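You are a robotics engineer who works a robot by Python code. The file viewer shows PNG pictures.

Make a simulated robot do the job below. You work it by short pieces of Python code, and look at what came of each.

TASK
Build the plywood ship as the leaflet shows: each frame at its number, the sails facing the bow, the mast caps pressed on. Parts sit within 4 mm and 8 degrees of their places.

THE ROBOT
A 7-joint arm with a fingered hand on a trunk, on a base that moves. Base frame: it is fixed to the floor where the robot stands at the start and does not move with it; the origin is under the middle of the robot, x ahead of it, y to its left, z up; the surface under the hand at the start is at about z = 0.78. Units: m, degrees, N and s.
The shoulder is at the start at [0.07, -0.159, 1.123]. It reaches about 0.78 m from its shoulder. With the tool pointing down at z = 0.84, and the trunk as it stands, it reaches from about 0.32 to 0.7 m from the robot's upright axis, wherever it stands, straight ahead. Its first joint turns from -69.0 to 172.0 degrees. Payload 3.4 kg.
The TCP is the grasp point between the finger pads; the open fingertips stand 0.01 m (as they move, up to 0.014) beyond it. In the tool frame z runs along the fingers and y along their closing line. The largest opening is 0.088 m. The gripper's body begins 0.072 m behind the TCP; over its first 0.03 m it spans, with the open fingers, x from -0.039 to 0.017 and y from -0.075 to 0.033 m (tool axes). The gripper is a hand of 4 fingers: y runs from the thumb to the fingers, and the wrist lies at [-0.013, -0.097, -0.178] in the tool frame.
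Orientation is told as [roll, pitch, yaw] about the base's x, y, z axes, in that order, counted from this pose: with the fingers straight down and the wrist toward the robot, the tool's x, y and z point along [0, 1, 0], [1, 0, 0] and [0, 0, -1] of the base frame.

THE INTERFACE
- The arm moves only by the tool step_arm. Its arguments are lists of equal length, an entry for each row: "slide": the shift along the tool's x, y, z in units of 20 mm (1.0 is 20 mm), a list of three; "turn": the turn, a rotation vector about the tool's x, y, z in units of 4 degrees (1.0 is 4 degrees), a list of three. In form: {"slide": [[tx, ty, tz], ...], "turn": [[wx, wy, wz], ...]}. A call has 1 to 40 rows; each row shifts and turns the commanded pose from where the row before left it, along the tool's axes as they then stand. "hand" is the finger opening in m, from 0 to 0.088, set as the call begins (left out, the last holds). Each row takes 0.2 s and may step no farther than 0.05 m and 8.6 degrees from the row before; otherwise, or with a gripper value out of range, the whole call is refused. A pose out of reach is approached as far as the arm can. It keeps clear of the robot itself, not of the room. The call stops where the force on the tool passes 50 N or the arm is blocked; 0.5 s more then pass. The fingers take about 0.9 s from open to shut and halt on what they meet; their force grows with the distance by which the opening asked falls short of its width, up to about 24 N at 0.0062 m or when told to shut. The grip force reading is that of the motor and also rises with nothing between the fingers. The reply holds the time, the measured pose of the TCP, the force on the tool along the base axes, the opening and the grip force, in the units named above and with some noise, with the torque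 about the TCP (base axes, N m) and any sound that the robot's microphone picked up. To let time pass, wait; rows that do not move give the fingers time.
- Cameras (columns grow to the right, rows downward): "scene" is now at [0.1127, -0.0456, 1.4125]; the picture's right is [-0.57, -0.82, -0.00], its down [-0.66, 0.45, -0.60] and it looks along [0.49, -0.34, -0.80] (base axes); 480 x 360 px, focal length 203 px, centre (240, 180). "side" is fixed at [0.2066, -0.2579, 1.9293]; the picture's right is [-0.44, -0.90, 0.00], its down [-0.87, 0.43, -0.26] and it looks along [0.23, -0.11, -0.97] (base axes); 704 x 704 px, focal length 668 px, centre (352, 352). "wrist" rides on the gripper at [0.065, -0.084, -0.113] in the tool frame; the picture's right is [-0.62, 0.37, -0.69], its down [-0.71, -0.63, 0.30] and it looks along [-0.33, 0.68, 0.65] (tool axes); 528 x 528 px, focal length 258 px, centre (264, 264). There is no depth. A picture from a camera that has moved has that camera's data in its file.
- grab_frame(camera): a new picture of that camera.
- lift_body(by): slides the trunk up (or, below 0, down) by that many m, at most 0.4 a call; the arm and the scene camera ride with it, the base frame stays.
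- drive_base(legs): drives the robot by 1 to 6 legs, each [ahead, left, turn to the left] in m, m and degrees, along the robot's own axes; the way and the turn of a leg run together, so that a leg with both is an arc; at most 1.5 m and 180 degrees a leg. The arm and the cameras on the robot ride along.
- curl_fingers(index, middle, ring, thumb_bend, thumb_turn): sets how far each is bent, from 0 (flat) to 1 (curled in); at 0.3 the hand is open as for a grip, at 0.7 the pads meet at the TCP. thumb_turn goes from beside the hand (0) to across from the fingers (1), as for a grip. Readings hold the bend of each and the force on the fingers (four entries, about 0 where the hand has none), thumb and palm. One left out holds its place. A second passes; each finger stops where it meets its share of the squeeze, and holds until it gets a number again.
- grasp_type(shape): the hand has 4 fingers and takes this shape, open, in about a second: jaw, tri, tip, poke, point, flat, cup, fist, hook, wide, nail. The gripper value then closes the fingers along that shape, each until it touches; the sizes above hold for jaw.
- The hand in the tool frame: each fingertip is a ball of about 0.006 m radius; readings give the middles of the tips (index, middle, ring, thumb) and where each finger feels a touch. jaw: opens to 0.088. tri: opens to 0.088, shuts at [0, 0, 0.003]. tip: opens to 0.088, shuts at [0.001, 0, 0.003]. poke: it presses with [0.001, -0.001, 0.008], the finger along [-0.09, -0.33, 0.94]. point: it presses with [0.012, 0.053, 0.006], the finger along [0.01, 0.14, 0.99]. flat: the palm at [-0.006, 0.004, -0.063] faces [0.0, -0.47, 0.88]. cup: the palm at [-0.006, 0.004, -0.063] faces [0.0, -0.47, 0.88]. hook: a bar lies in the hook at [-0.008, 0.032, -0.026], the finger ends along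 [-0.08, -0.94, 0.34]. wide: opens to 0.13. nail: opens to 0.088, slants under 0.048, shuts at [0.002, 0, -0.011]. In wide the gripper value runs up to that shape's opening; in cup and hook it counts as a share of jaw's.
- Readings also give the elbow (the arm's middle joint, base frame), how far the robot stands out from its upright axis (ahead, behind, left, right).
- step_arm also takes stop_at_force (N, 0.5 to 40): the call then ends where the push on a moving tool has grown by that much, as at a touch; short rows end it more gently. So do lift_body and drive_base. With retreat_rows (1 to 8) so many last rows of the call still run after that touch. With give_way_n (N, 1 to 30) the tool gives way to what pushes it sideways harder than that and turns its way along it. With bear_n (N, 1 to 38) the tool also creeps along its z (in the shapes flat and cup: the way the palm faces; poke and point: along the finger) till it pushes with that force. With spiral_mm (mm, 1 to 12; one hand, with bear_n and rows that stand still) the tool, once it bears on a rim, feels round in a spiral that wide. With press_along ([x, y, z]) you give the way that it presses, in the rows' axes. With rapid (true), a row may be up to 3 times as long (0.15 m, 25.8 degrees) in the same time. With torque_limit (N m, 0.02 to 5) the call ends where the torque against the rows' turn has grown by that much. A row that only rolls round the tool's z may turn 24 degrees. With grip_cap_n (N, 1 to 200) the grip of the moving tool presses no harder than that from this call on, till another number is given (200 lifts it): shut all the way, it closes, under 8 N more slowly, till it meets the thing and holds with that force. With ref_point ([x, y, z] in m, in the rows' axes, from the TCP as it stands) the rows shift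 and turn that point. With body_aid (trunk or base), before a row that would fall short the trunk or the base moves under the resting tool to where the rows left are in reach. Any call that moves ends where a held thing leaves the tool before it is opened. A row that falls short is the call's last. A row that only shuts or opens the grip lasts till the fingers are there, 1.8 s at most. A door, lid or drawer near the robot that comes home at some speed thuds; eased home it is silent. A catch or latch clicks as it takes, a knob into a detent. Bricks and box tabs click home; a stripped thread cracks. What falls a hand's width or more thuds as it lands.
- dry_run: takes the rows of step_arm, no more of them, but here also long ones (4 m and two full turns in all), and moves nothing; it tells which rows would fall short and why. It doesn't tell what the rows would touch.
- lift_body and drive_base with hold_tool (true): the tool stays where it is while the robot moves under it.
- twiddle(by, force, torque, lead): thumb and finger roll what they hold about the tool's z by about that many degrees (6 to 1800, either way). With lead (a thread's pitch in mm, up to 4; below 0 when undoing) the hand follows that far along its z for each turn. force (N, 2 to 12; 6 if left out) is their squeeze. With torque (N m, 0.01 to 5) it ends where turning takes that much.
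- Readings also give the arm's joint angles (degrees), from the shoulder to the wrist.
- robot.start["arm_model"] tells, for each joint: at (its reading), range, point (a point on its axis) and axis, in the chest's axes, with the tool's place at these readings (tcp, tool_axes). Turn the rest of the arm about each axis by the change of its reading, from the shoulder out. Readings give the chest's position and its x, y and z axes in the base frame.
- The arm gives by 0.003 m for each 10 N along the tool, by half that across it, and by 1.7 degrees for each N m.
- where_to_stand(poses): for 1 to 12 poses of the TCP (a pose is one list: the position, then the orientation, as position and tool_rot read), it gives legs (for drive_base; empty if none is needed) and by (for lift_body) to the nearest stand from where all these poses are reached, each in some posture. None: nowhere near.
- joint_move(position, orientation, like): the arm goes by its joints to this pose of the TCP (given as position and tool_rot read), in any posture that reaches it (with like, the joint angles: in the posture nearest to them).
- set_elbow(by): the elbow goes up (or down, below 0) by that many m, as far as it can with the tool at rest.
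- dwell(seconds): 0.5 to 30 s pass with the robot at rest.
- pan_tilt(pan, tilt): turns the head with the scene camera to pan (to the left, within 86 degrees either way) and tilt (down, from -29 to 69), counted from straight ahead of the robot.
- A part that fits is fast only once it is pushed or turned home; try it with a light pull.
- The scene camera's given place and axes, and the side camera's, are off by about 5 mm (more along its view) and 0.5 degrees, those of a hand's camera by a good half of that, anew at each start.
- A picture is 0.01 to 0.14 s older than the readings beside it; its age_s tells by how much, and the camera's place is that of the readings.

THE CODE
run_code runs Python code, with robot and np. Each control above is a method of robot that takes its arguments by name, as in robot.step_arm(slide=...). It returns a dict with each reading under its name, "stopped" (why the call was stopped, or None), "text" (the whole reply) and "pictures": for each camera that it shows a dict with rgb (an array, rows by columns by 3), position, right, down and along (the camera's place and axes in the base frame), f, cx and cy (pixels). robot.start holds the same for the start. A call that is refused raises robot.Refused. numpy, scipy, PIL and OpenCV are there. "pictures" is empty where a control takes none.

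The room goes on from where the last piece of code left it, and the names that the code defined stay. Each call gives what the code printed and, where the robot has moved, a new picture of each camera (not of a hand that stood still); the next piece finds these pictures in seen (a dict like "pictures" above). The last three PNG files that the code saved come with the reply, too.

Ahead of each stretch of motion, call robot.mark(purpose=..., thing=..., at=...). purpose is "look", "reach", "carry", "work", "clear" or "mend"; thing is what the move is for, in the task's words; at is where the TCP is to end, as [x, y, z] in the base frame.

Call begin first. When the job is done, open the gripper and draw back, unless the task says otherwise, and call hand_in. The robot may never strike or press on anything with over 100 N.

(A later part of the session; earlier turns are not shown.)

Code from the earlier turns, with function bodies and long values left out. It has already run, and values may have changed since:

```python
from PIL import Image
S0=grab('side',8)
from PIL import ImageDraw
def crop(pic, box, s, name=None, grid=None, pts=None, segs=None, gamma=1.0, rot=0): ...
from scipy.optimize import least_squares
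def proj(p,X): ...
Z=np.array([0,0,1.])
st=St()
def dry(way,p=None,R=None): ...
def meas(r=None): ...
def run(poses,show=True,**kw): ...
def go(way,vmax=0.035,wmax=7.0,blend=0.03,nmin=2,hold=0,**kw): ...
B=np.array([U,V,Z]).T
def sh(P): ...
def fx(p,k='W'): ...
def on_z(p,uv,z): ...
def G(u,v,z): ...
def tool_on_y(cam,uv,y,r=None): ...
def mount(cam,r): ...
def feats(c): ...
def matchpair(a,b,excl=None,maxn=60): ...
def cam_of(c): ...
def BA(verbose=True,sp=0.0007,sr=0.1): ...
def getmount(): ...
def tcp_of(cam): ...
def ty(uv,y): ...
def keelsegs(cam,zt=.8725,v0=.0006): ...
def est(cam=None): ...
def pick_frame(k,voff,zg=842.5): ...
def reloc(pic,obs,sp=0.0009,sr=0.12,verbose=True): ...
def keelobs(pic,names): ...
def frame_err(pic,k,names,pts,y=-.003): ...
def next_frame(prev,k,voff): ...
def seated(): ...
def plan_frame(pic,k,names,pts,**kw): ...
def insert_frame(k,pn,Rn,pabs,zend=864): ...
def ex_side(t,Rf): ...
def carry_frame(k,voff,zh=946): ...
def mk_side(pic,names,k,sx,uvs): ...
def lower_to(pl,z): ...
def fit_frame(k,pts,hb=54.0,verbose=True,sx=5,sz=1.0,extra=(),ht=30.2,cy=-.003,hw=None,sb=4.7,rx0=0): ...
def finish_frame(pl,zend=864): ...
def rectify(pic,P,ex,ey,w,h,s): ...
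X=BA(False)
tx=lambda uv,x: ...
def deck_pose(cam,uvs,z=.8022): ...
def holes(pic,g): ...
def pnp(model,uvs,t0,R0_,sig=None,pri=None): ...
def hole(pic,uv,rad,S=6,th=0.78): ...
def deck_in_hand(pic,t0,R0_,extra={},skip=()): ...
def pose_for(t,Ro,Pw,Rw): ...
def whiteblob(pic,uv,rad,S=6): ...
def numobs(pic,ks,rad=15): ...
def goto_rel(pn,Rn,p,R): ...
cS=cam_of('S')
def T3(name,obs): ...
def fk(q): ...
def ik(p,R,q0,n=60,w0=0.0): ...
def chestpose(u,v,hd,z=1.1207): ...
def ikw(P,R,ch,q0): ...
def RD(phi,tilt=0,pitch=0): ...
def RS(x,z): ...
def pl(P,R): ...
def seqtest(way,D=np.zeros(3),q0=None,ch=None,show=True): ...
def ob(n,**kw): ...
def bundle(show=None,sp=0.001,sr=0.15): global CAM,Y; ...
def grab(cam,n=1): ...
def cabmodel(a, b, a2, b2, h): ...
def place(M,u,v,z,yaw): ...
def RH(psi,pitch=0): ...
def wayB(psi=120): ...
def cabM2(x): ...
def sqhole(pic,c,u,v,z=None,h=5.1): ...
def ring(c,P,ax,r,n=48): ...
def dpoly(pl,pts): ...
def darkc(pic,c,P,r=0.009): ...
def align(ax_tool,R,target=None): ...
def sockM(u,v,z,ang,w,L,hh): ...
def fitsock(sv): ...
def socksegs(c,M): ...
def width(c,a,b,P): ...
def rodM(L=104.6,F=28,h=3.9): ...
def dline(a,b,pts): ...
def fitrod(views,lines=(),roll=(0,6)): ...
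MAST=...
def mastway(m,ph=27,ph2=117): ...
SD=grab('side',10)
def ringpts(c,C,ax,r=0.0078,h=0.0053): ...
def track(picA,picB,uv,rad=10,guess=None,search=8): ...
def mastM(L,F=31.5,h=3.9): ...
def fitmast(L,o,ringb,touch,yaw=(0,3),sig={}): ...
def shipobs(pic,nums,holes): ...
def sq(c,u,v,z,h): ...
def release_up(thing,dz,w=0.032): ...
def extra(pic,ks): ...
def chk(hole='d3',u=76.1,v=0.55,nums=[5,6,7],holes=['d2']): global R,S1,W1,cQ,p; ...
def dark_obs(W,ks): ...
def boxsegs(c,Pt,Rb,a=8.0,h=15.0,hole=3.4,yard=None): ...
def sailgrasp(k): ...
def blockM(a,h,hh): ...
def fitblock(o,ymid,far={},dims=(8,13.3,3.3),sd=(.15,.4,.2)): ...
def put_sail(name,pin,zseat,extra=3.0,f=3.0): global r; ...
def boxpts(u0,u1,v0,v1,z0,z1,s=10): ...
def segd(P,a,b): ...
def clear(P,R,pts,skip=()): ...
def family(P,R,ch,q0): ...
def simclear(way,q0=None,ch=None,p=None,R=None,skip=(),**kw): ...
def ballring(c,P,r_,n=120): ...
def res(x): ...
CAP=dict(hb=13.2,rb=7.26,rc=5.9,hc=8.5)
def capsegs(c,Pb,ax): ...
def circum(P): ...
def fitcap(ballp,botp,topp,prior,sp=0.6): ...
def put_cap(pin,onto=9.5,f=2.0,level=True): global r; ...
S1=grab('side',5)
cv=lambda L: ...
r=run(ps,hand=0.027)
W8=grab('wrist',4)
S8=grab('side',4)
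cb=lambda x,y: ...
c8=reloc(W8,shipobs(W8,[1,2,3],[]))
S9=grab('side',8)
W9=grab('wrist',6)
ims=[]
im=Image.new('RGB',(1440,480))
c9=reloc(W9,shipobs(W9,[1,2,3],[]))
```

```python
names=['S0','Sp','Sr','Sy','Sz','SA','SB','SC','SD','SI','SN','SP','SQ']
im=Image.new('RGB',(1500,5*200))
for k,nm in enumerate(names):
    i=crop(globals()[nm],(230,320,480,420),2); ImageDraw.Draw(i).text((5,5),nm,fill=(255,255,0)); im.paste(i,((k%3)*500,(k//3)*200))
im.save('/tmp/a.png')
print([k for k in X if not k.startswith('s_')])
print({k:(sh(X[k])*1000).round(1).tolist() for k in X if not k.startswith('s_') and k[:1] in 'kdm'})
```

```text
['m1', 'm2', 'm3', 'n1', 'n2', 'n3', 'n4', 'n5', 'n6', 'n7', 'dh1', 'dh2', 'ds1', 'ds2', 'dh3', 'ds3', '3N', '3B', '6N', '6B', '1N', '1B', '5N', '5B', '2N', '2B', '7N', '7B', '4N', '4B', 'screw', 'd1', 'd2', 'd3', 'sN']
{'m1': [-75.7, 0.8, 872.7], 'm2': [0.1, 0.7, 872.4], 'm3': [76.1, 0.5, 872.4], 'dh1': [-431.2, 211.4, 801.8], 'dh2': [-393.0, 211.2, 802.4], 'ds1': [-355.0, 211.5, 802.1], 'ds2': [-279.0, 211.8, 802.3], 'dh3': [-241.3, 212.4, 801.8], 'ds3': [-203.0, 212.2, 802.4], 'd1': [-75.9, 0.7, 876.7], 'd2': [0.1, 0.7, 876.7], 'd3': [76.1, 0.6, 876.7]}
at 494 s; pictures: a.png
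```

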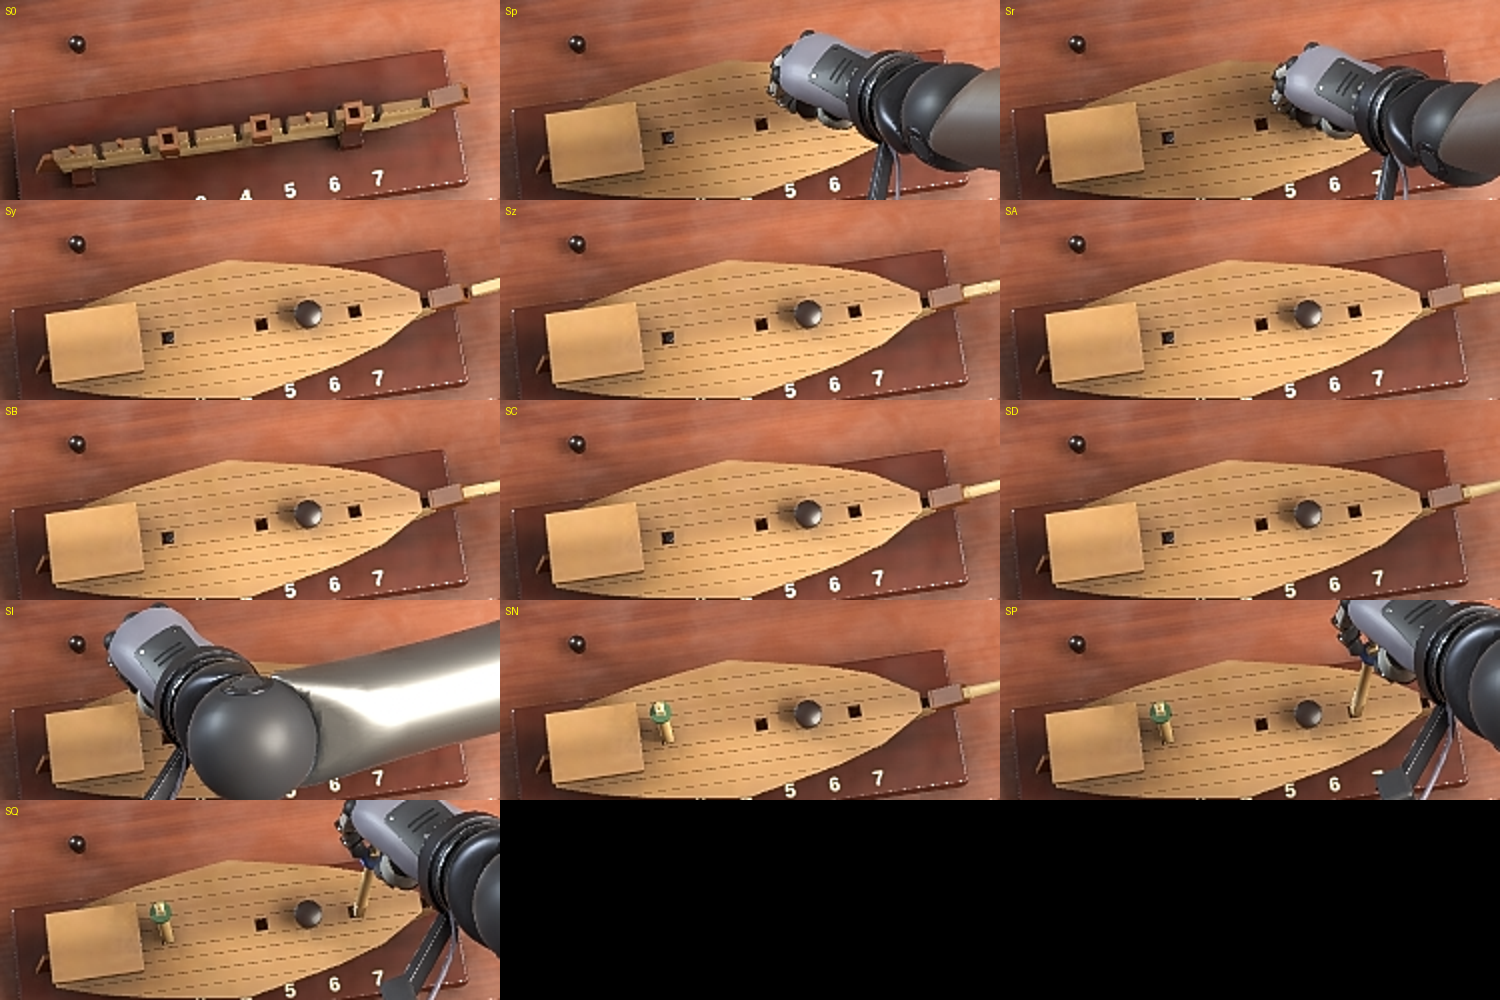

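```python
for nm in ('Sz','SB','SD'):
    pic=globals()[nm]
    print(nm,[ (on_z(cS,darkc(pic,cS,X[k],0.0095),0.8767)*1000).round(1).tolist() for k in ('d1','d2','d3')])
print('S0',[ (on_z(cS,darkc(S0,cS,X[k],0.007),0.8725)*1000).round(1).tolist() for k in ('m1','m2','m3')])
print('cS',sh(np.array(cS['position']))*1000,'given',sh(np.array(S9['position']))*1000, 'angle', np.degrees(np.arccos(np.clip(np.dot(cS['along'],S9['along'])/np.linalg.norm(cS['along'])/np.linalg.norm(S9['along']),-1,1))))
print('numbers in side', [(np.array(o[1])-proj(cS,o[0])).round(2).tolist() for o in [(X['n%d'%i],None) for i in ()]])
balls={'g':(310.85,371.15),'r':(365.2,348.7),'b':(419.35,349.1)}
for k,(z,u) in {'g':(1.0022,-75.8),'r':(1.0822,0.1),'b':(1.0422,76.1)}.items():
    print(k,(on_z(cS,balls[k],z)*1000-[u,0.7,0]).round(1))
def tri2(obs):
    s=least_squares(lambda P:np.concatenate([np.ravel(proj(c,P[None]))-np.array(q) for c,q in obs]),G(0,0,1050)); return (sh(s.x)*1000).round(1),s.fun.round(1)
print('blue ball',tri2([(cS,balls['b']),(c9,(387.2,376.4))]))
crop(W9,(235,345,300,405),16,'/tmp/a.png',grid=5,gamma=0.8)
```

```text
Sz [[-75.9, 0.7, 876.7], [0.3, 0.7, 876.7], [76.1, 0.5, 876.7]]
SB [[-75.9, 0.7, 876.7], [0.3, 0.7, 876.7], [76.1, 0.5, 876.7]]
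SD [[-75.9, 0.7, 876.7], [0.3, 0.7, 876.7], [76.1, 0.5, 876.7]]
S0 [[-75.7, 0.9, 872.5], [0.1, 0.7, 872.5], [76.0, 0.5, 872.5]]
cS [ -44.8869 -221.7224 1928.2871] given [ -46.6727 -221.7744 1929.3   ] angle 0.14944064340910987
numbers in side []
g [   2.8   -0.4 1002.2]
r [   3.7    0.2 1082.2]
b [   3.4   -0.6 1042.2]
blue ball (array([  79.3,   -0. , 1043.3]), array([-0. , -0.1, -0. ,  0.1]))
at 494 s; pictures: a.png
```

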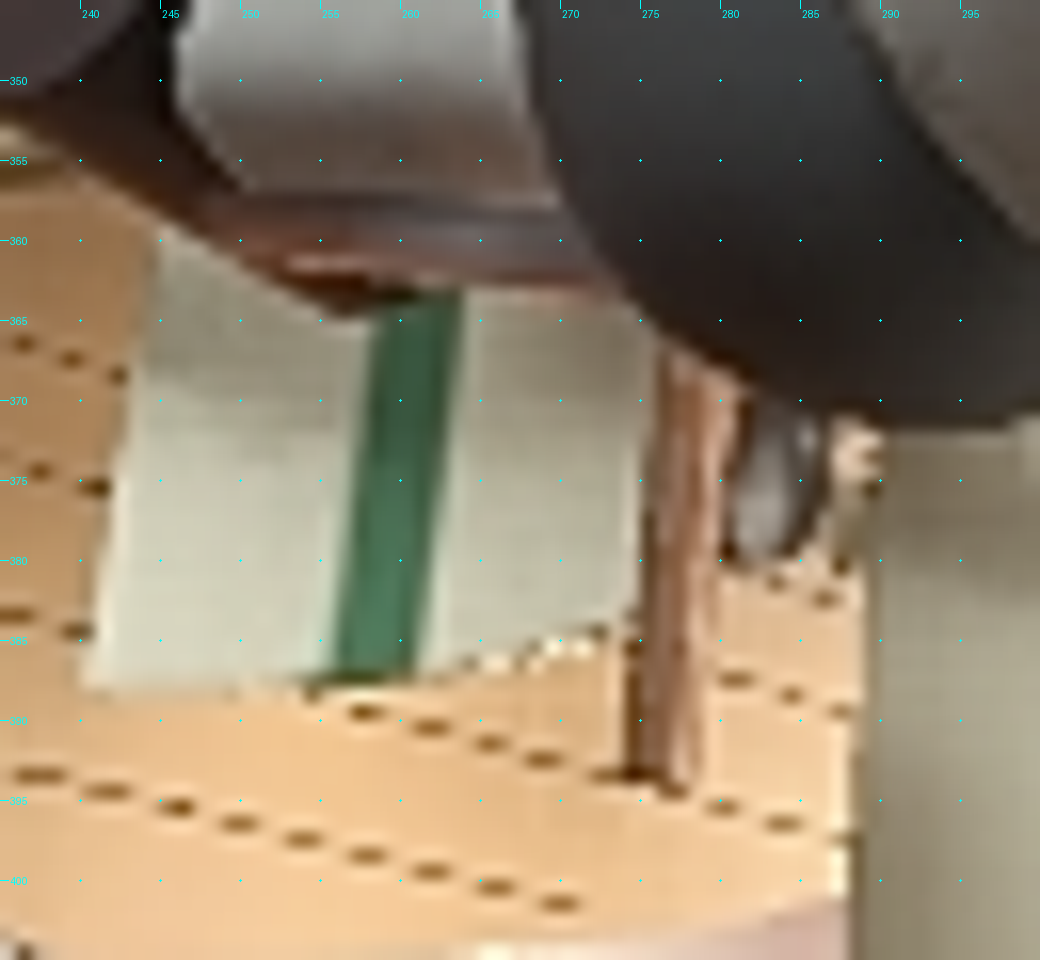

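```python
el=np.array(r['elbow']); pm,Rm=meas(st.last); wr=pm+Rm@np.array([-0.013,-0.097,-0.178])
print(sh(el)*1000,sh(wr)*1000, proj(cS,np.array([el,wr])))
a=crop(S9,(390,455,490,555),7,grid=10,gamma=0.7,pts=proj(cS,el[None]))
b=crop(S9,(110,400,210,500),7,grid=10,gamma=0.7,pts=proj(cS,wr[None]))
im=Image.new('RGB',(1400,700)); im.paste(a,(0,0)); im.paste(b,(700,0)); im.save('/tmp/a.png')
crop(S9,(365,175,485,245),11,'/tmp/b.png',grid=10)
print('nadir px',proj(cS,(np.array(cS['position'])-[0,0,1])[None]))
```

```text
[  43.216  -217.0162 1189.8   ] [-225.8707 -118.2386 1255.4186] [[433.3632 511.3643]
 [159.4756 449.1697]]
nadir px [[352.8773 528.0004]]
at 494 s; pictures: a.png, b.png
```

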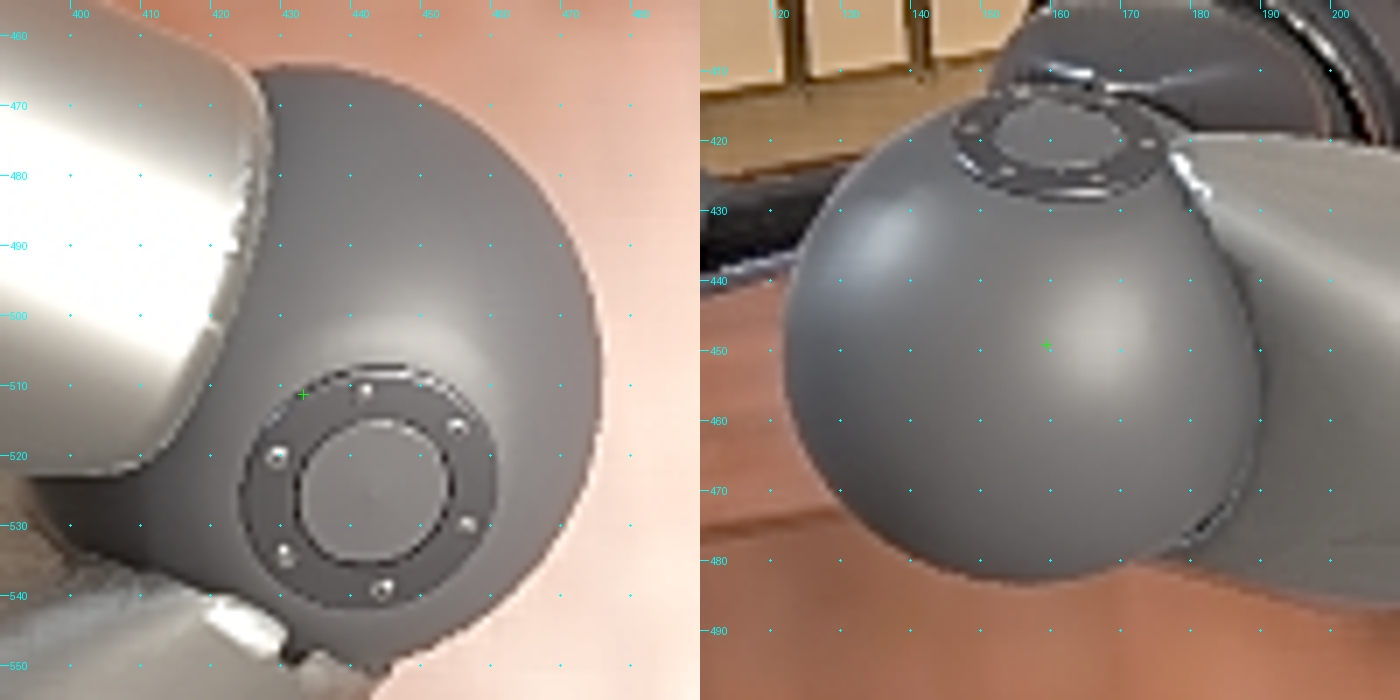

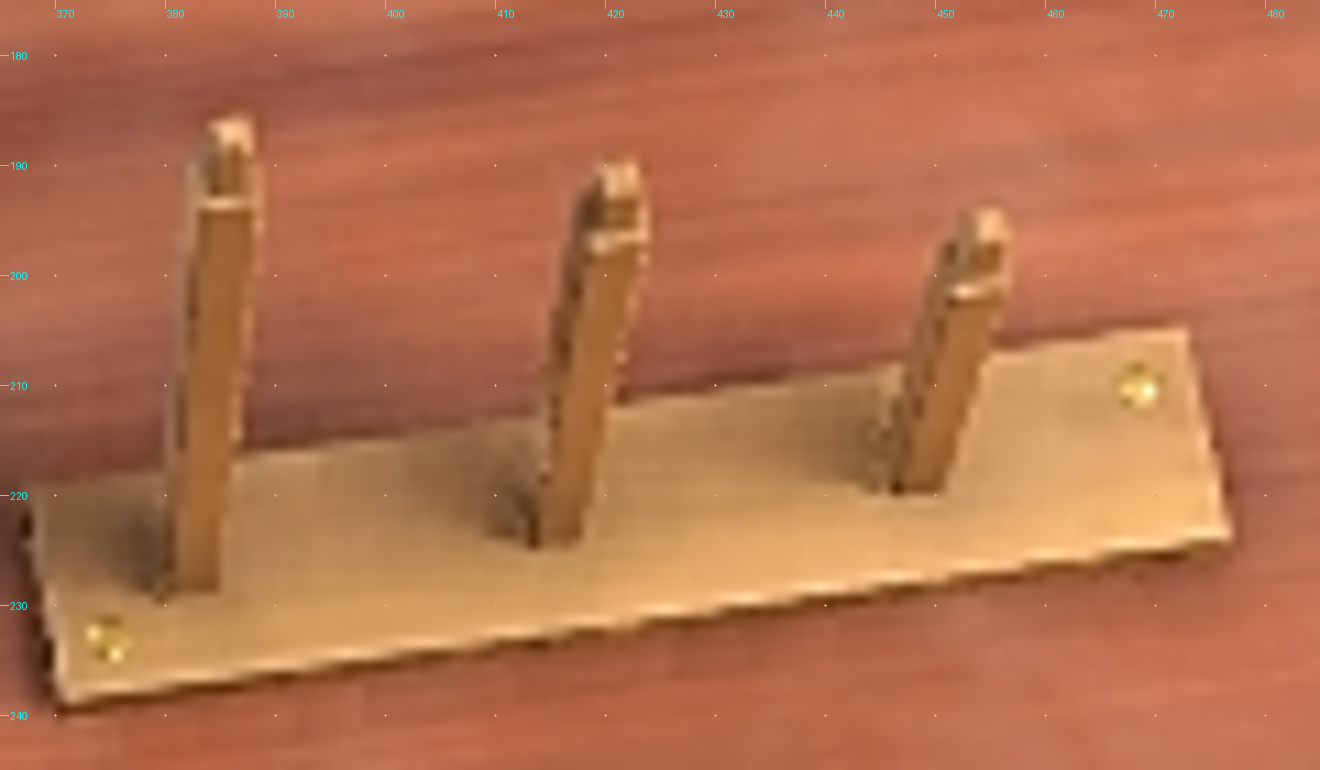

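```python
from scipy.ndimage import map_coordinates, gaussian_filter1d
def samp(pic,P):
    A=np.asarray(pic['rgb']).astype(float); return np.stack([map_coordinates(A[...,k],[P[...,1]-.5,P[...,0]-.5],order=1) for k in range(3)],-1)
def edge(pic,q,n,L=3.0):
    t=np.arange(-L,L+1e-6,0.1); v=samp(pic,np.array(q)+t[:,None]*n); a_,b_=v[:6].mean(0),v[-6:].mean(0)
    f=np.clip((v-a_)@(b_-a_)/((b_-a_)@(b_-a_)),-0.3,1.3); return np.array(q)+n*(t[-1]+0.05-f.sum()*0.1), np.linalg.norm(b_-a_)
def rays(c,q):
    q=np.atleast_2d(q); d=np.outer((q[:,0]-c['cx'])/c['f'],c['right'])+np.outer((q[:,1]-c['cy'])/c['f'],c['down'])+np.array(c['along']); return d/np.linalg.norm(d,axis=1)[:,None]
def sphere(pic,c,cen,rad,angs):
    E=[]
    for a_ in np.radians(angs):
        n=np.array([np.cos(a_),np.sin(a_)]); q=np.array(cen)+rad*n
        for _ in range(3): q,s_=edge(pic,q,n)
        if s_>25: E.append(q)
    E=np.array(E); D=rays(c,E)
    s=least_squares(lambda x:(np.arccos(D@rays(c,x[:2])[0])-x[2])*c['f'],[*cen,rad/c['f']],loss='soft_l1',f_scale=0.3); return s.x,np.std(s.fun),len(E)
x,sd,n=sphere(S9,cS,(157,448.5),35,np.arange(75,235,5)); print('wrist',x,sd,n,(on_z(cS,x[:2],wr[2])-sh(wr))*1000,'radius',np.sin(x[2])*np.linalg.norm(wr-cS['position']))
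x,sd,n=sphere(S9,cS,(432.5,507.5),43.5,np.arange(-90,70,5)); print('elbow',x,sd,n,(on_z(cS,x[:2],el[2])-sh(el))*1000,'radius',np.sin(x[2])*np.linalg.norm(el-cS['position']))
print('reloc tcp',(sh(tcp_of(c9)[0])-sh(pm))*1000, 'wrist by reloc',(sh(tcp_of(c9)[0]+tcp_of(c9)[1]@np.array([-0.013,-0.097,-0.178]))-sh(wr))*1000)
print(robot.start['arm_model'])
```

```text
wrist [159.3313 447.2972   0.0507] 0.41433642480446964 32 [-0.0108  1.893   0.    ] radius 0.035707748786973935
elbow [433.3134 507.2897   0.061 ] 0.08882951979806264 32 [0.6899 4.2124 0.    ] radius 0.04535888859405144
reloc tcp [0.485  0.8643 1.1672] wrist by reloc [0.488  0.5432 0.9902]
{'at': [169.64, 16.41, -67.24, 90.09, 42.89, -62.44, -85.51], 'range': [[-66.0, 170.0], [-23.0, 147.0], [-147.0, 147.0], [2.0, 144.0], [-164.0, 164.0], [-115.0, 115.0], [-172.0, 172.0]], 'point': [[0.07, -0.0902, 0.0004], [0.07, -0.1569, 0.0005], [0.0845, -0.1805, 0.0798], [0.1278, -0.2608, 0.2553], [0.164, -0.3516, 0.2518], [0.2302, -0.5274, 0.1871], [0.2633, -0.5275, 0.1431]], 'axis': [[0.0, -1.0, 0.0017], [0.9837, -0.0003, -0.1799], [0.1725, -0.2809, 0.9441], [0.9268, 0.371, -0.059], [0.3334, -0.8847, -0.3258], [-0.7968, -0.0797, -0.599], [0.601, -0.0021, -0.7992]], 'slides': [False, False, False, False, False, False, False], 'tcp': [0.3269, -0.5153, 0.0091], 'tool_axes': [[0.0001, 1.0, -0.0025], [1.0, -0.0001, -0.001], [-0.001, -0.0025, -1.0]]}
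at 494 s; pictures: none, as the robot has not moved
```

```python
def ballfit(pic,k,show=True):
    z,u={'g':(1.0025,-75.75),'r':(1.0825,0.1),'b':(1.0425,76.1)}[k]
    cen=np.array(balls[k]); rad=7.2*cS['f']/np.linalg.norm(G(u,0,z*1000)-cS['position'])/1000
    A=np.asarray(pic['rgb']).astype(float); E=[]
    for a_ in np.radians(np.arange(0,360,10)):
        n=np.array([np.cos(a_),np.sin(a_)]); t=np.arange(-1.6,1.61,0.1); v=samp(pic,cen+(rad+t)[:,None]*n)[:,0]
        if v[-4:].mean()-v[:4].mean()<25: continue
        g=gaussian_filter1d(v,3,order=1); i=np.argmax(g)
        if 2<i<len(t)-3: E.append(cen+(rad+t[i])*n)
    E=np.array(E); s=least_squares(lambda x:np.r_[np.linalg.norm(E-x[:2],axis=1)-x[2],(x[2]-rad)*3],[*cen,rad],loss='soft_l1',f_scale=0.2)
    off=(on_z(cS,s.x[:2],z)*1000-[u,0.7,0])[:2]
    if show: print(k,s.x.round(2),'rad0',round(rad,2),'n',len(E),'sd',np.std(s.fun).round(2),'off',off.round(2))
    return s.x,E
ims=[]
for k,box in (('g',(298,359,322,383)),('r',(353,337,377,361)),('b',(407,337,431,361))):
    x,E=ballfit(S9,k); th=np.linspace(0,2*np.pi,40)
    ims.append(crop(S9,box,20,gamma=0.8,pts=E,segs=[x[:2]+x[2]*np.c_[np.cos(th),np.sin(th)]]))
im=Image.new('RGB',(1440,480))
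for k,i in enumerate(ims): im.paste(i,(k*480,0))
im.save('/tmp/a.png')
```

```text
g [310.86 371.34   5.13] rad0 5.05 n 32 sd 0.34 off [ 2.71 -0.73]
r [364.97 348.92   5.88] rad0 5.5 n 32 sd 0.43 off [ 3.3  -0.17]
b [419.64 349.14   5.33] rad0 5.22 n 30 sd 0.41 off [ 3.76 -0.75]
at 494 s; pictures: a.png
```

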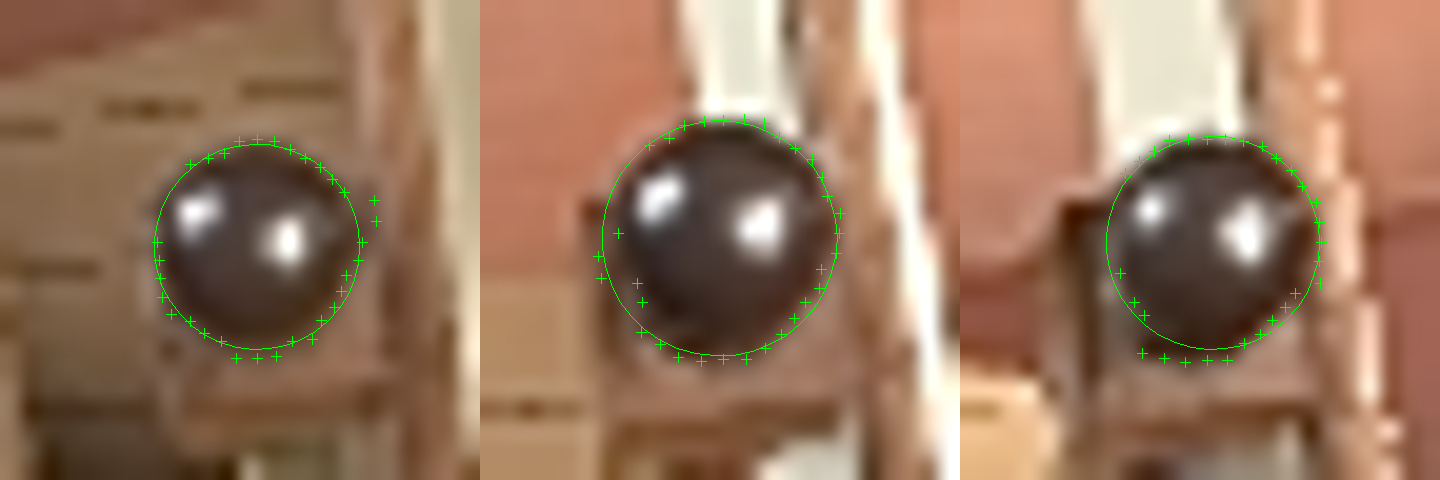

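```python
import cv2
def shift(a,b,box):
    A=np.asarray(a['rgb']).astype(np.float32).mean(2); Bm=np.asarray(b['rgb']).astype(np.float32).mean(2)
    x0,y0,x1,y1=box; yy,xx=np.mgrid[y0:y1,x0:x1]; T=A[y0:y1,x0:x1]
    s=least_squares(lambda x:(map_coordinates(Bm,[yy+x[1],xx+x[0]],order=3)*x[2]+x[3]-T).ravel(),[0,0,1,0],diff_step=None,x_scale=[.1,.1,.01,1],jac=lambda x:np.stack([(map_coordinates(Bm,[yy+x[1],xx+x[0]+.05],order=3)-map_coordinates(Bm,[yy+x[1],xx+x[0]-.05],order=3)).ravel()*10*x[2],(map_coordinates(Bm,[yy+x[1]+.05,xx+x[0]],order=3)-map_coordinates(Bm,[yy+x[1]-.05,xx+x[0]],order=3)).ravel()*10*x[2],map_coordinates(Bm,[yy+x[1],xx+x[0]],order=3).ravel(),np.ones(T.size)],1))
    return s.x[:2].round(3), np.std(s.fun).round(1)
BX={'g':(306,366,317,377),'r':(359,343,372,355),'b':(414,344,425,355),'num7':(412,402,426,416)}
for nm in ('St','S1','Sx','Sa','Sb','Sg','Sc','Sd','Se','Sj','Sk','Sn'):
    print(nm,[shift(S9,globals()[nm],BX[k]) for k in 'rb'])
r_=robot.dwell(seconds=15)
S10=grab('side',8)
for k,bx in BX.items(): print(k,shift(S9,S10,bx))
```

```text
St [(array([0.451, 1.571]), np.float64(46.1)), (array([-4.199, -0.498]), np.float64(49.9))]
S1 [(array([-0.864,  0.036]), np.float64(10.1)), (array([-0.891,  0.117]), np.float64(12.7))]
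Sx [(array([11.778,  3.362]), np.float64(46.9)), (array([-2.279, -0.653]), np.float64(49.8))]
Sa [(array([-1.349,  1.487]), np.float64(46.1)), (array([-1.695, -0.643]), np.float64(49.8))]
Sb [(array([1.471, 2.394]), np.float64(46.3)), (array([-1.839, -0.627]), np.float64(49.8))]
Sg [(array([1.481, 2.392]), np.float64(46.4)), (array([-2.662, -0.667]), np.float64(49.8))]
Sc [(array([-8.454,  2.173]), np.float64(45.7)), (array([-2.926, -0.692]), np.float64(49.8))]
Sd [(array([-9.808,  1.654]), np.float64(46.0)), (array([-2.865, -0.663]), np.float64(49.9))]
Se [(array([0.745, 2.376]), np.float64(46.6)), (array([-2.921, -0.66 ]), np.float64(49.8))]
Sj [(array([1.66 , 3.988]), np.float64(47.6)), (array([-4.854, -4.827]), np.float64(50.9))]
Sk [(array([-8.056, -9.839]), np.float64(47.6)), (array([ 0.084, -0.454]), np.float64(50.7))]
Sn [(array([-8.417,  2.205]), np.float64(45.5)), (array([-2.183, -0.648]), np.float64(49.7))]
g (array([-0.002,  0.001]), np.float64(0.5))
r (array([-0., -0.]), np.float64(0.3))
b (array([0.001, 0.   ]), np.float64(0.4))
num7 (array([-0., -0.]), np.float64(0.4))
at 509 s; pictures: scene, wrist, side
```

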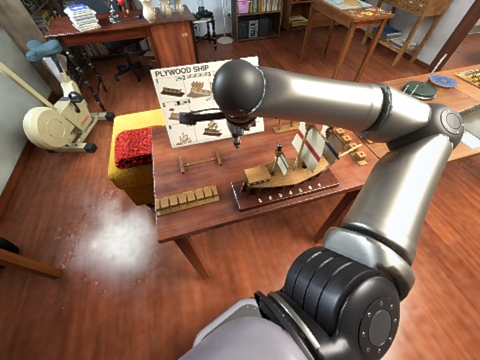

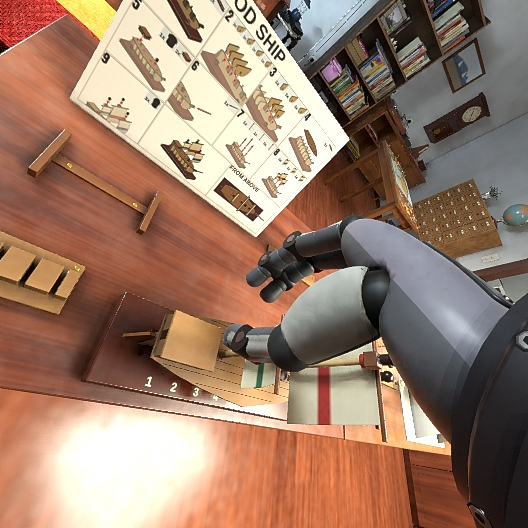

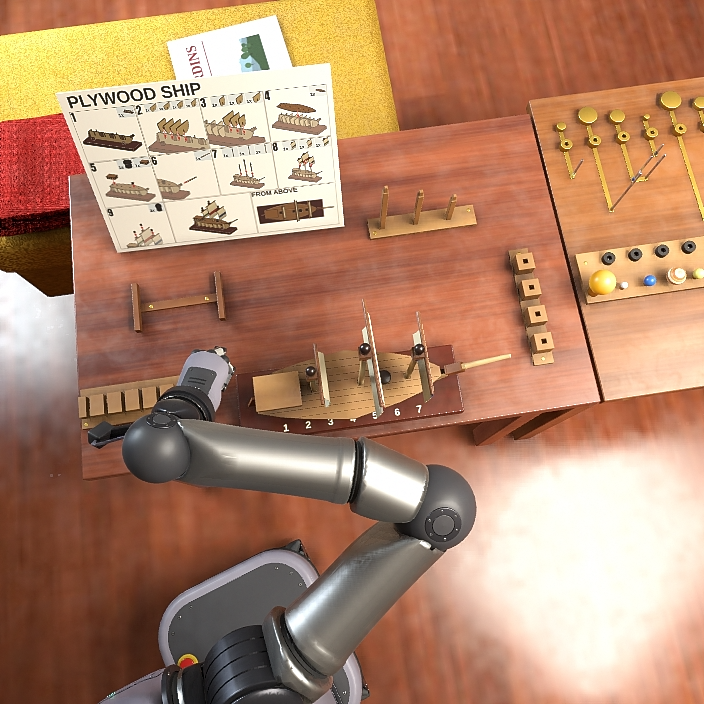

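```python
BX2=dict(BX); BX2.update(num6=(391,406,404,419),num1=(280,422,292,434),capstan=(382,369,393,385),cabin=(250,374,262,386),cabin2=(254,404,266,416),deck=(335,385,352,410),deck2=(330,356,350,372),bowsprit=(500,350,516,362),socket=(443,361,466,376),plate=(455,403,468,416),rack=(440,190,478,228))
for k,bx in BX2.items(): print(k,'S1:',shift(S10,S1,bx),' SD:',shift(S10,SD,bx))
a=crop(S1,(235,290,520,445),4.5); b=crop(S10,(235,290,520,445),4.5)
im=Image.new('RGB',(a.width,a.height*2)); im.paste(a,(0,0)); im.paste(b,(0,a.height)); im.save('/tmp/a.png')
```

```text
g S1: (array([-1.333,  1.086]), np.float64(38.4))  SD: (array([-1.374, -0.526]), np.float64(39.4))
r S1: (array([-0.864,  0.036]), np.float64(10.0))  SD: (array([1.78 , 2.418]), np.float64(46.0))
b S1: (array([-0.892,  0.117]), np.float64(12.7))  SD: (array([-3.992, -0.622]), np.float64(49.9))
num7 S1: (array([-0.006,  0.011]), np.float64(6.5))  SD: (array([0.047, 0.011]), np.float64(7.5))
num6 S1: (array([0.002, 0.001]), np.float64(0.6))  SD: (array([-0.007, -0.011]), np.float64(7.4))
num1 S1: (array([4.821, 9.699]), np.float64(64.5))  SD: (array([0.   , 0.028]), np.float64(24.4))
capstan S1: (array([ 0.011, -0.011]), np.float64(1.6))  SD: (array([0.103, 0.007]), np.float64(10.6))
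cabin S1: (array([-0.005,  0.   ]), np.float64(1.1))  SD: (array([ 0.002, -0.006]), np.float64(2.1))
cabin2 S1: (array([-0.008, -0.008]), np.float64(2.5))  SD: (array([-0.021, -0.01 ]), np.float64(4.9))
deck S1: (array([-0.008, -0.002]), np.float64(1.7))  SD: (array([-0.043, -0.013]), np.float64(11.8))
deck2 S1: (array([-0.019,  0.   ]), np.float64(1.4))  SD: (array([-0.007, -0.036]), np.float64(10.7))
bowsprit S1: (array([0.067, 0.126]), np.float64(3.9))  SD: (array([0.282, 0.02 ]), np.float64(11.0))
socket S1: (array([ 0.003, -0.001]), np.float64(1.3))  SD: (array([ 0.06 , -0.001]), np.float64(10.8))
plate S1: (array([ 0.001, -0.   ]), np.float64(0.5))  SD: (array([0.044, 0.   ]), np.float64(4.0))
rack S1: (array([ 0.003, -0.   ]), np.float64(0.5))  SD: (array([0.288, 0.048]), np.float64(25.6))
at 509 s; pictures: a.png
```

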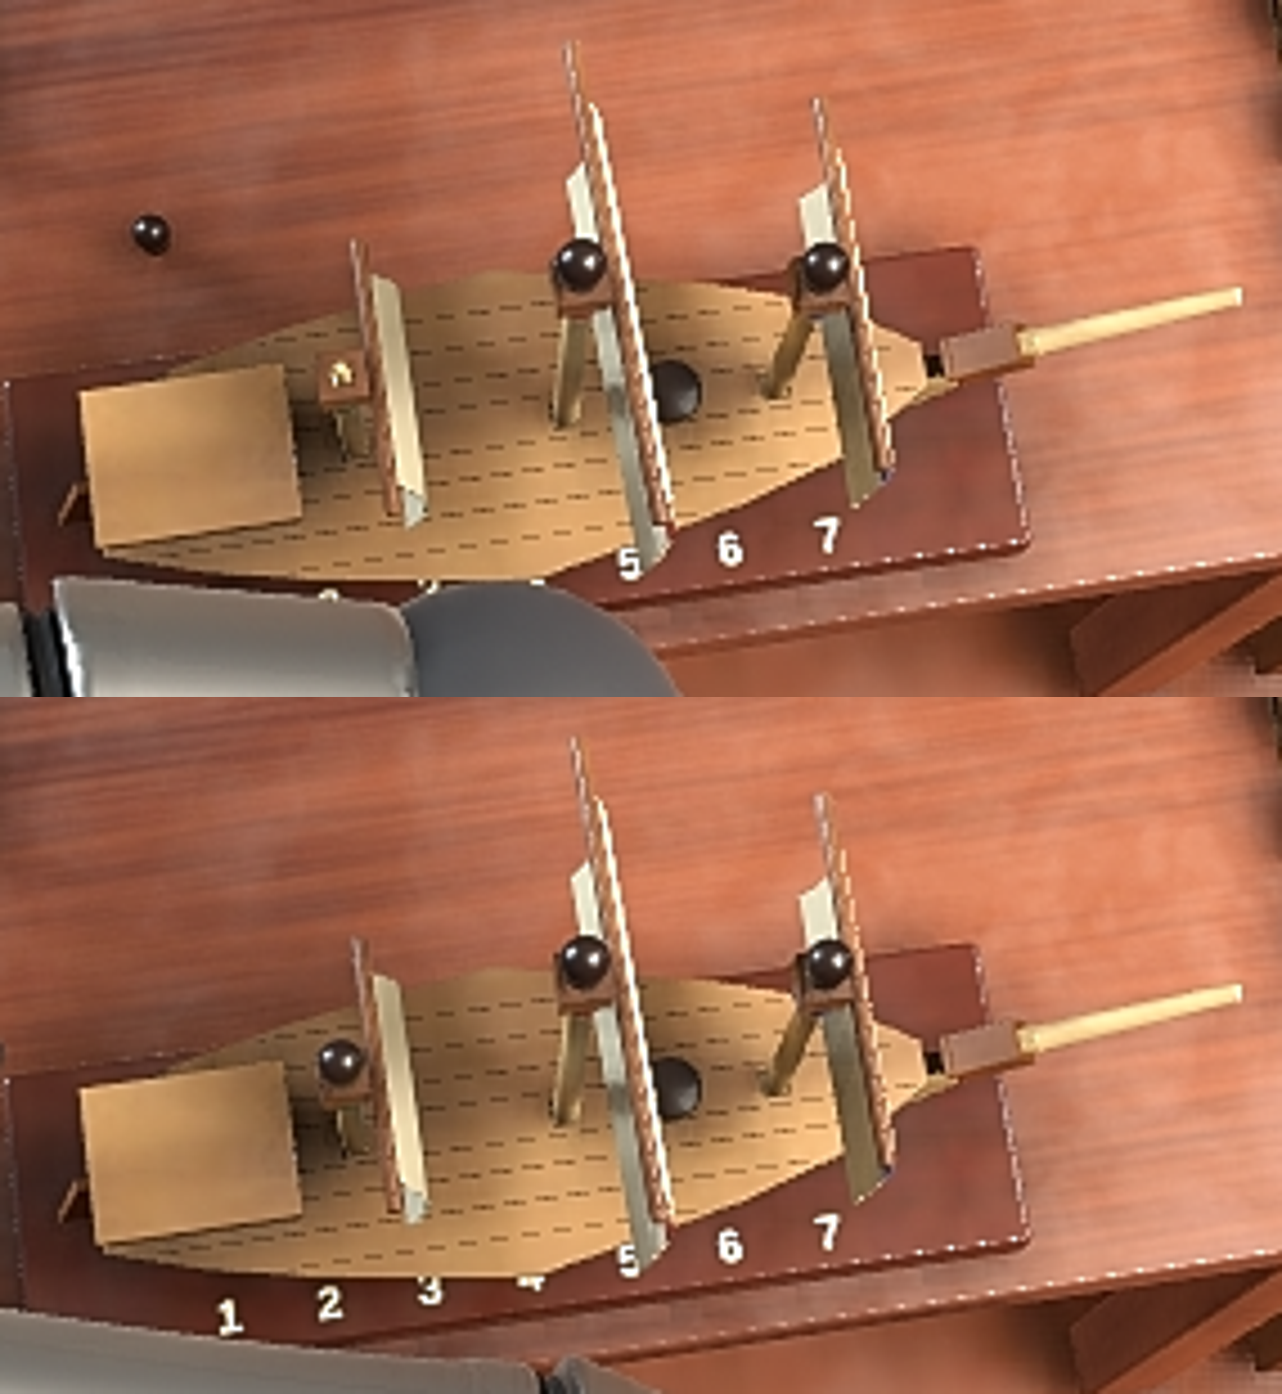

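```python
ft0=np.array(r['fingertips'][0]); print(ft0, r['fingertips'])
Rn=RD(70)
def tipat(u,v,z): return G(u,v,z)-Rn@ft0
CT=13.3
bl=np.array([79.7,0.0,1043.0]); rd=np.array([3.7,0.5,1083.0])
wayB=[(G(-150,-20,1135),Rn),(tipat(bl[0]+CT+8,0,1130),Rn),(tipat(bl[0]+CT+8,0,bl[2]+1),Rn)]
wayAll=wayB+[(tipat(76.1-3+CT,0.3,bl[2]+1),Rn),(tipat(bl[0]+CT+4,0,1062),Rn),(tipat(rd[0]+CT+25,0.5,rd[2]+3),Rn),(tipat(rd[0]+CT+8,0.5,rd[2]+1),Rn),(tipat(-3.3+CT,0.5,rd[2]+1),Rn),(tipat(rd[0]+CT+4,0.5,1100),Rn),(tipat(rd[0]+CT+4,-40,1135),Rn),(G(-20,-130,1135),Rn)]
print(dry(wayAll)['text'][:300])
simclear(wayB,skip=('hull',)); simclear(wayAll,skip=('hull',))
```

```text
[0.0072 0.0183 0.002 ] [[0.0072, 0.0183, 0.002], [-0.0073, 0.0186, 0.0029], [-0.0206, -0.0066, -0.0469], [0.0003, -0.0198, 0.0018]]
every row is in reach
fingertips at the last pose, as now bent (base frame): [[0.305, -0.317, 1.132], [0.295, -0.329, 1.133], [0.268, -0.323, 1.183], [0.269, -0.298, 1.134]]
every row is in reach
fingertips at the last pose, as now bent (base frame): [[0.305, -0.317, 1.132], [0.295, -0.329, 1.133], [0.268, -0.323, 1.183], [0.269, -0.298, 1.134]]
worst (19, 'fing', 'sailb', [102.0, -20.0, 1046.0]) end q [ 143.  116.   77.  109.   61.   97. -158.] 0.1 elbow [  90. -343. 1039.]
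worst (19, 'fing', 'sailr', [26.0, -19.0, 1086.0]) end q [ 117.  112.  119.  134.   87.  115. -131.] 0.2 elbow [ 103. -364. 1098.]
at 509 s; pictures: scene, wrist, side
```

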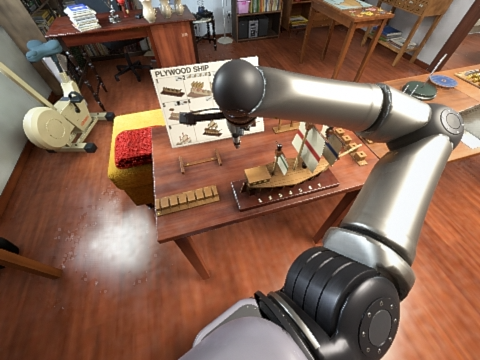

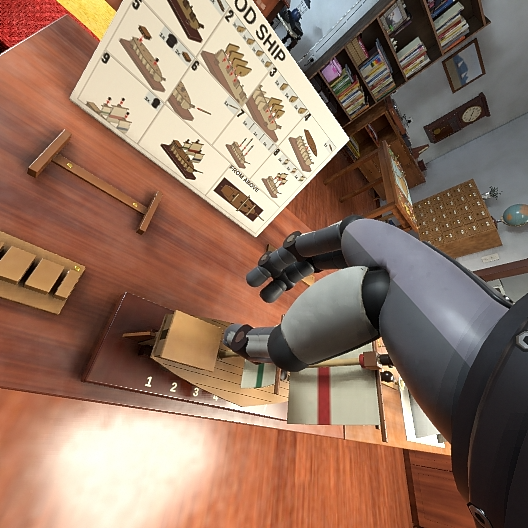

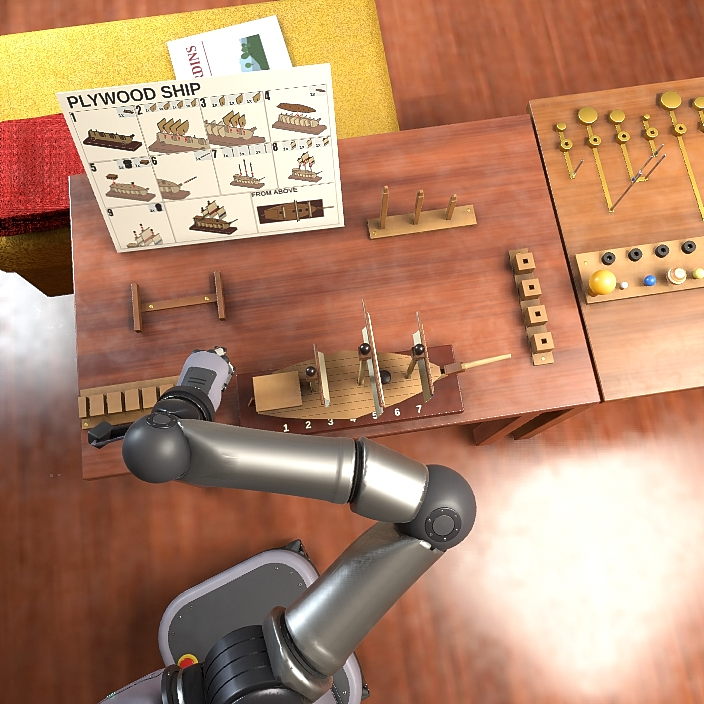

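```python
wayB=[(G(-140,-20,1135),Rn),(tipat(bl[0]+CT+11,0,1135),Rn),(tipat(bl[0]+CT+11,0,bl[2]+1),Rn)]
robot.mark(purpose='mend',thing='blue mast with its cap',at=wayB[-1][0].tolist())
r=go(wayB,vmax=0.03,blend=0.03,hold=2)
pm,Rm=meas(st.last); print('tip',sh(pm+Rm@np.array(r['fingertips'][0]))*1000)
Wb=grab('wrist',3); Sb2=grab('side',4)
for k,bx in BX.items(): print(k,shift(S10,Sb2,bx))
cw=fx(Wb)
crop(Wb,(190,240,310,350),8,'/tmp/a.png',grid=10,gamma=0.7,segs=[ballring(cw,G(*bl),0.00726,40)])
```

```text
t 513.1 stop None | ship [ 103.8  -20.8 1047.5] rot [-0.2, 0.1, -37.8] err [-0.7 -1.1  1.5] F [ 0.6 -0.  -0.1] M [0.   0.   0.01] w 0.0283 g 0.0 ff [0.0, 0.0, 0.1, 0.0, 0.0, 0.0]
    {'mean force': [-0.21, 0.18, -0.35]}
tip [ 103.3017   -1.1329 1045.4429]
g (array([-0.044,  0.032]), np.float64(14.5))
r (array([-0.01 ,  0.012]), np.float64(11.5))
b (array([-0.027,  0.094]), np.float64(20.7))
num7 (array([-0.03 , -0.009]), np.float64(17.8))
at 513 s; pictures: scene, wrist, side, a.png
```

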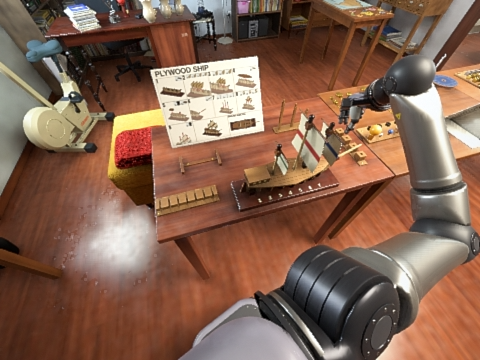

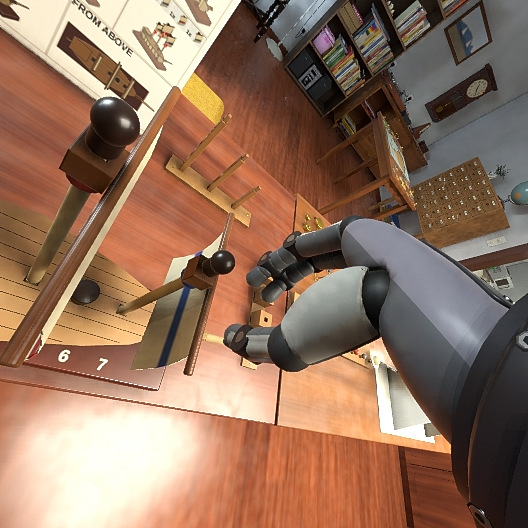

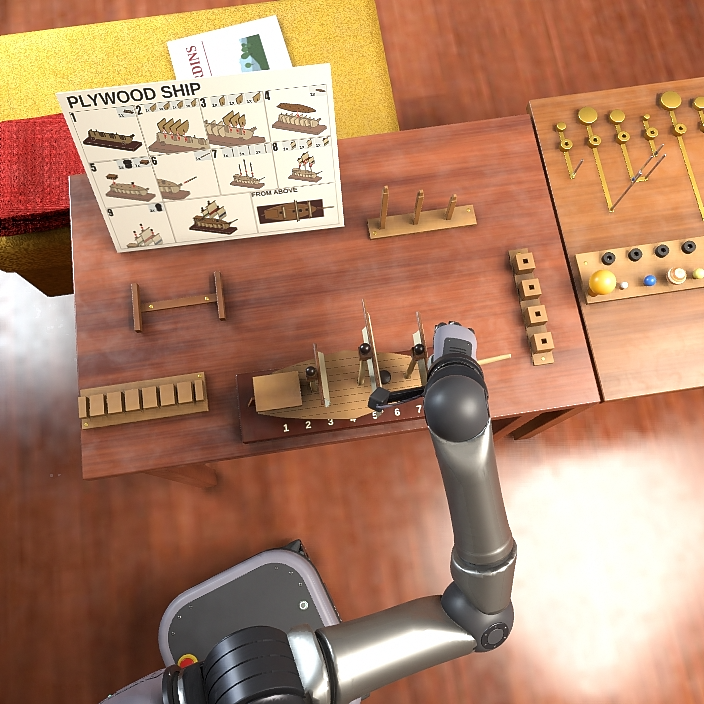

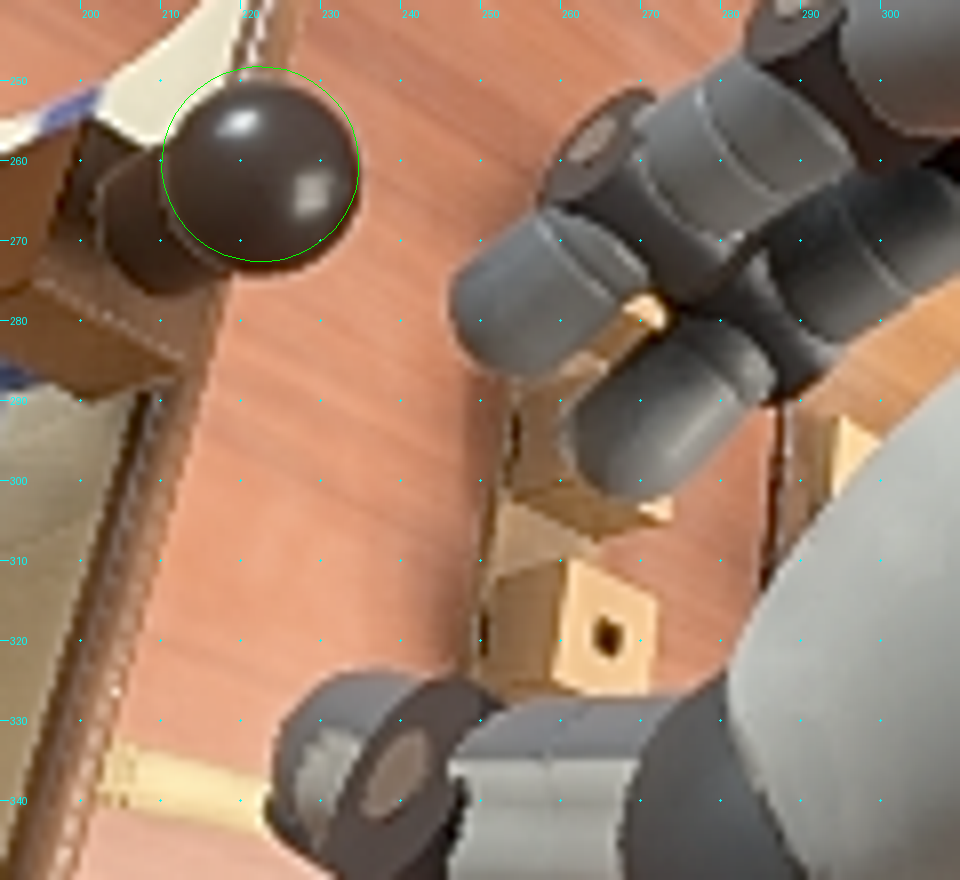

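```python
bw=on_z(cw,(222.8,262.3),1.043)*1000; tip=sh(tcp_of(cw)[0]+tcp_of(cw)[1]@ft0)*1000; print(bw,tip)
d=np.array([bw[0]-6.6+CT-tip[0], bw[1]+0.3-tip[1], 1043.8-tip[2]]); print(d)
p0=st.p.copy()
rows=[(p0+B@(d*[s,min(1,s*2),min(1,s*2)])/1000,st.R) for s in (0.28,0.55,0.72,0.86,1,1)]
robot.mark(purpose='mend',thing='blue mast with its cap',at=rows[-1][0].tolist())
r=run(rows,stop_at_force=1.8)
pm,Rm=meas(st.last); print('tip',sh(pm+Rm@np.array(r['fingertips'][0]))*1000)
Wb2=grab('wrist',3); Sb3=grab('side',4); cw2=fx(Wb2)
for k,bx in BX.items(): print(k,shift(S10,Sb3,bx))
crop(Wb2,(190,240,310,350),8,'/tmp/a.png',grid=10,gamma=0.7,segs=[ballring(cw2,G(*bw),0.00726,40),ballring(cw2,G(*(bw-[6.6,0,0])),0.00726,40)])
crop(Sb3,(345,325,440,370),12,'/tmp/b.png',grid=5,segs=[ballring(cS,G(76.1,0.7,1043),0.00726,40),ballring(cS,G(0.1,0.7,1083),0.00726,40)])
```

```text
[  80.0993   -1.0352 1043.    ] [ 103.2899   -2.0809 1044.177 ]
[-16.4906   1.3457  -0.377 ]
t 514.6 stop None | ship [  86.2  -18.1 1046.1] rot [-0.1, 0.1, -37.8] err [-1.8  0.3  0.5] F [-0.2  0.  -0.2] M [-0.01  0.02  0.03] w 0.0283 g 0.0 ff [0.0, 0.0, 0.0, 0.0, 0.0, 0.0]
tip [  85.7092    1.5941 1044.0555]
g (array([-0.003,  0.004]), np.float64(14.3))
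r (array([0.023, 0.018]), np.float64(16.3))
b (array([-0.392, -1.515]), np.float64(50.5))
num7 (array([ 3.867, -8.843]), np.float64(41.2))
at 515 s; pictures: scene, wrist, side, a.png, b.png
```

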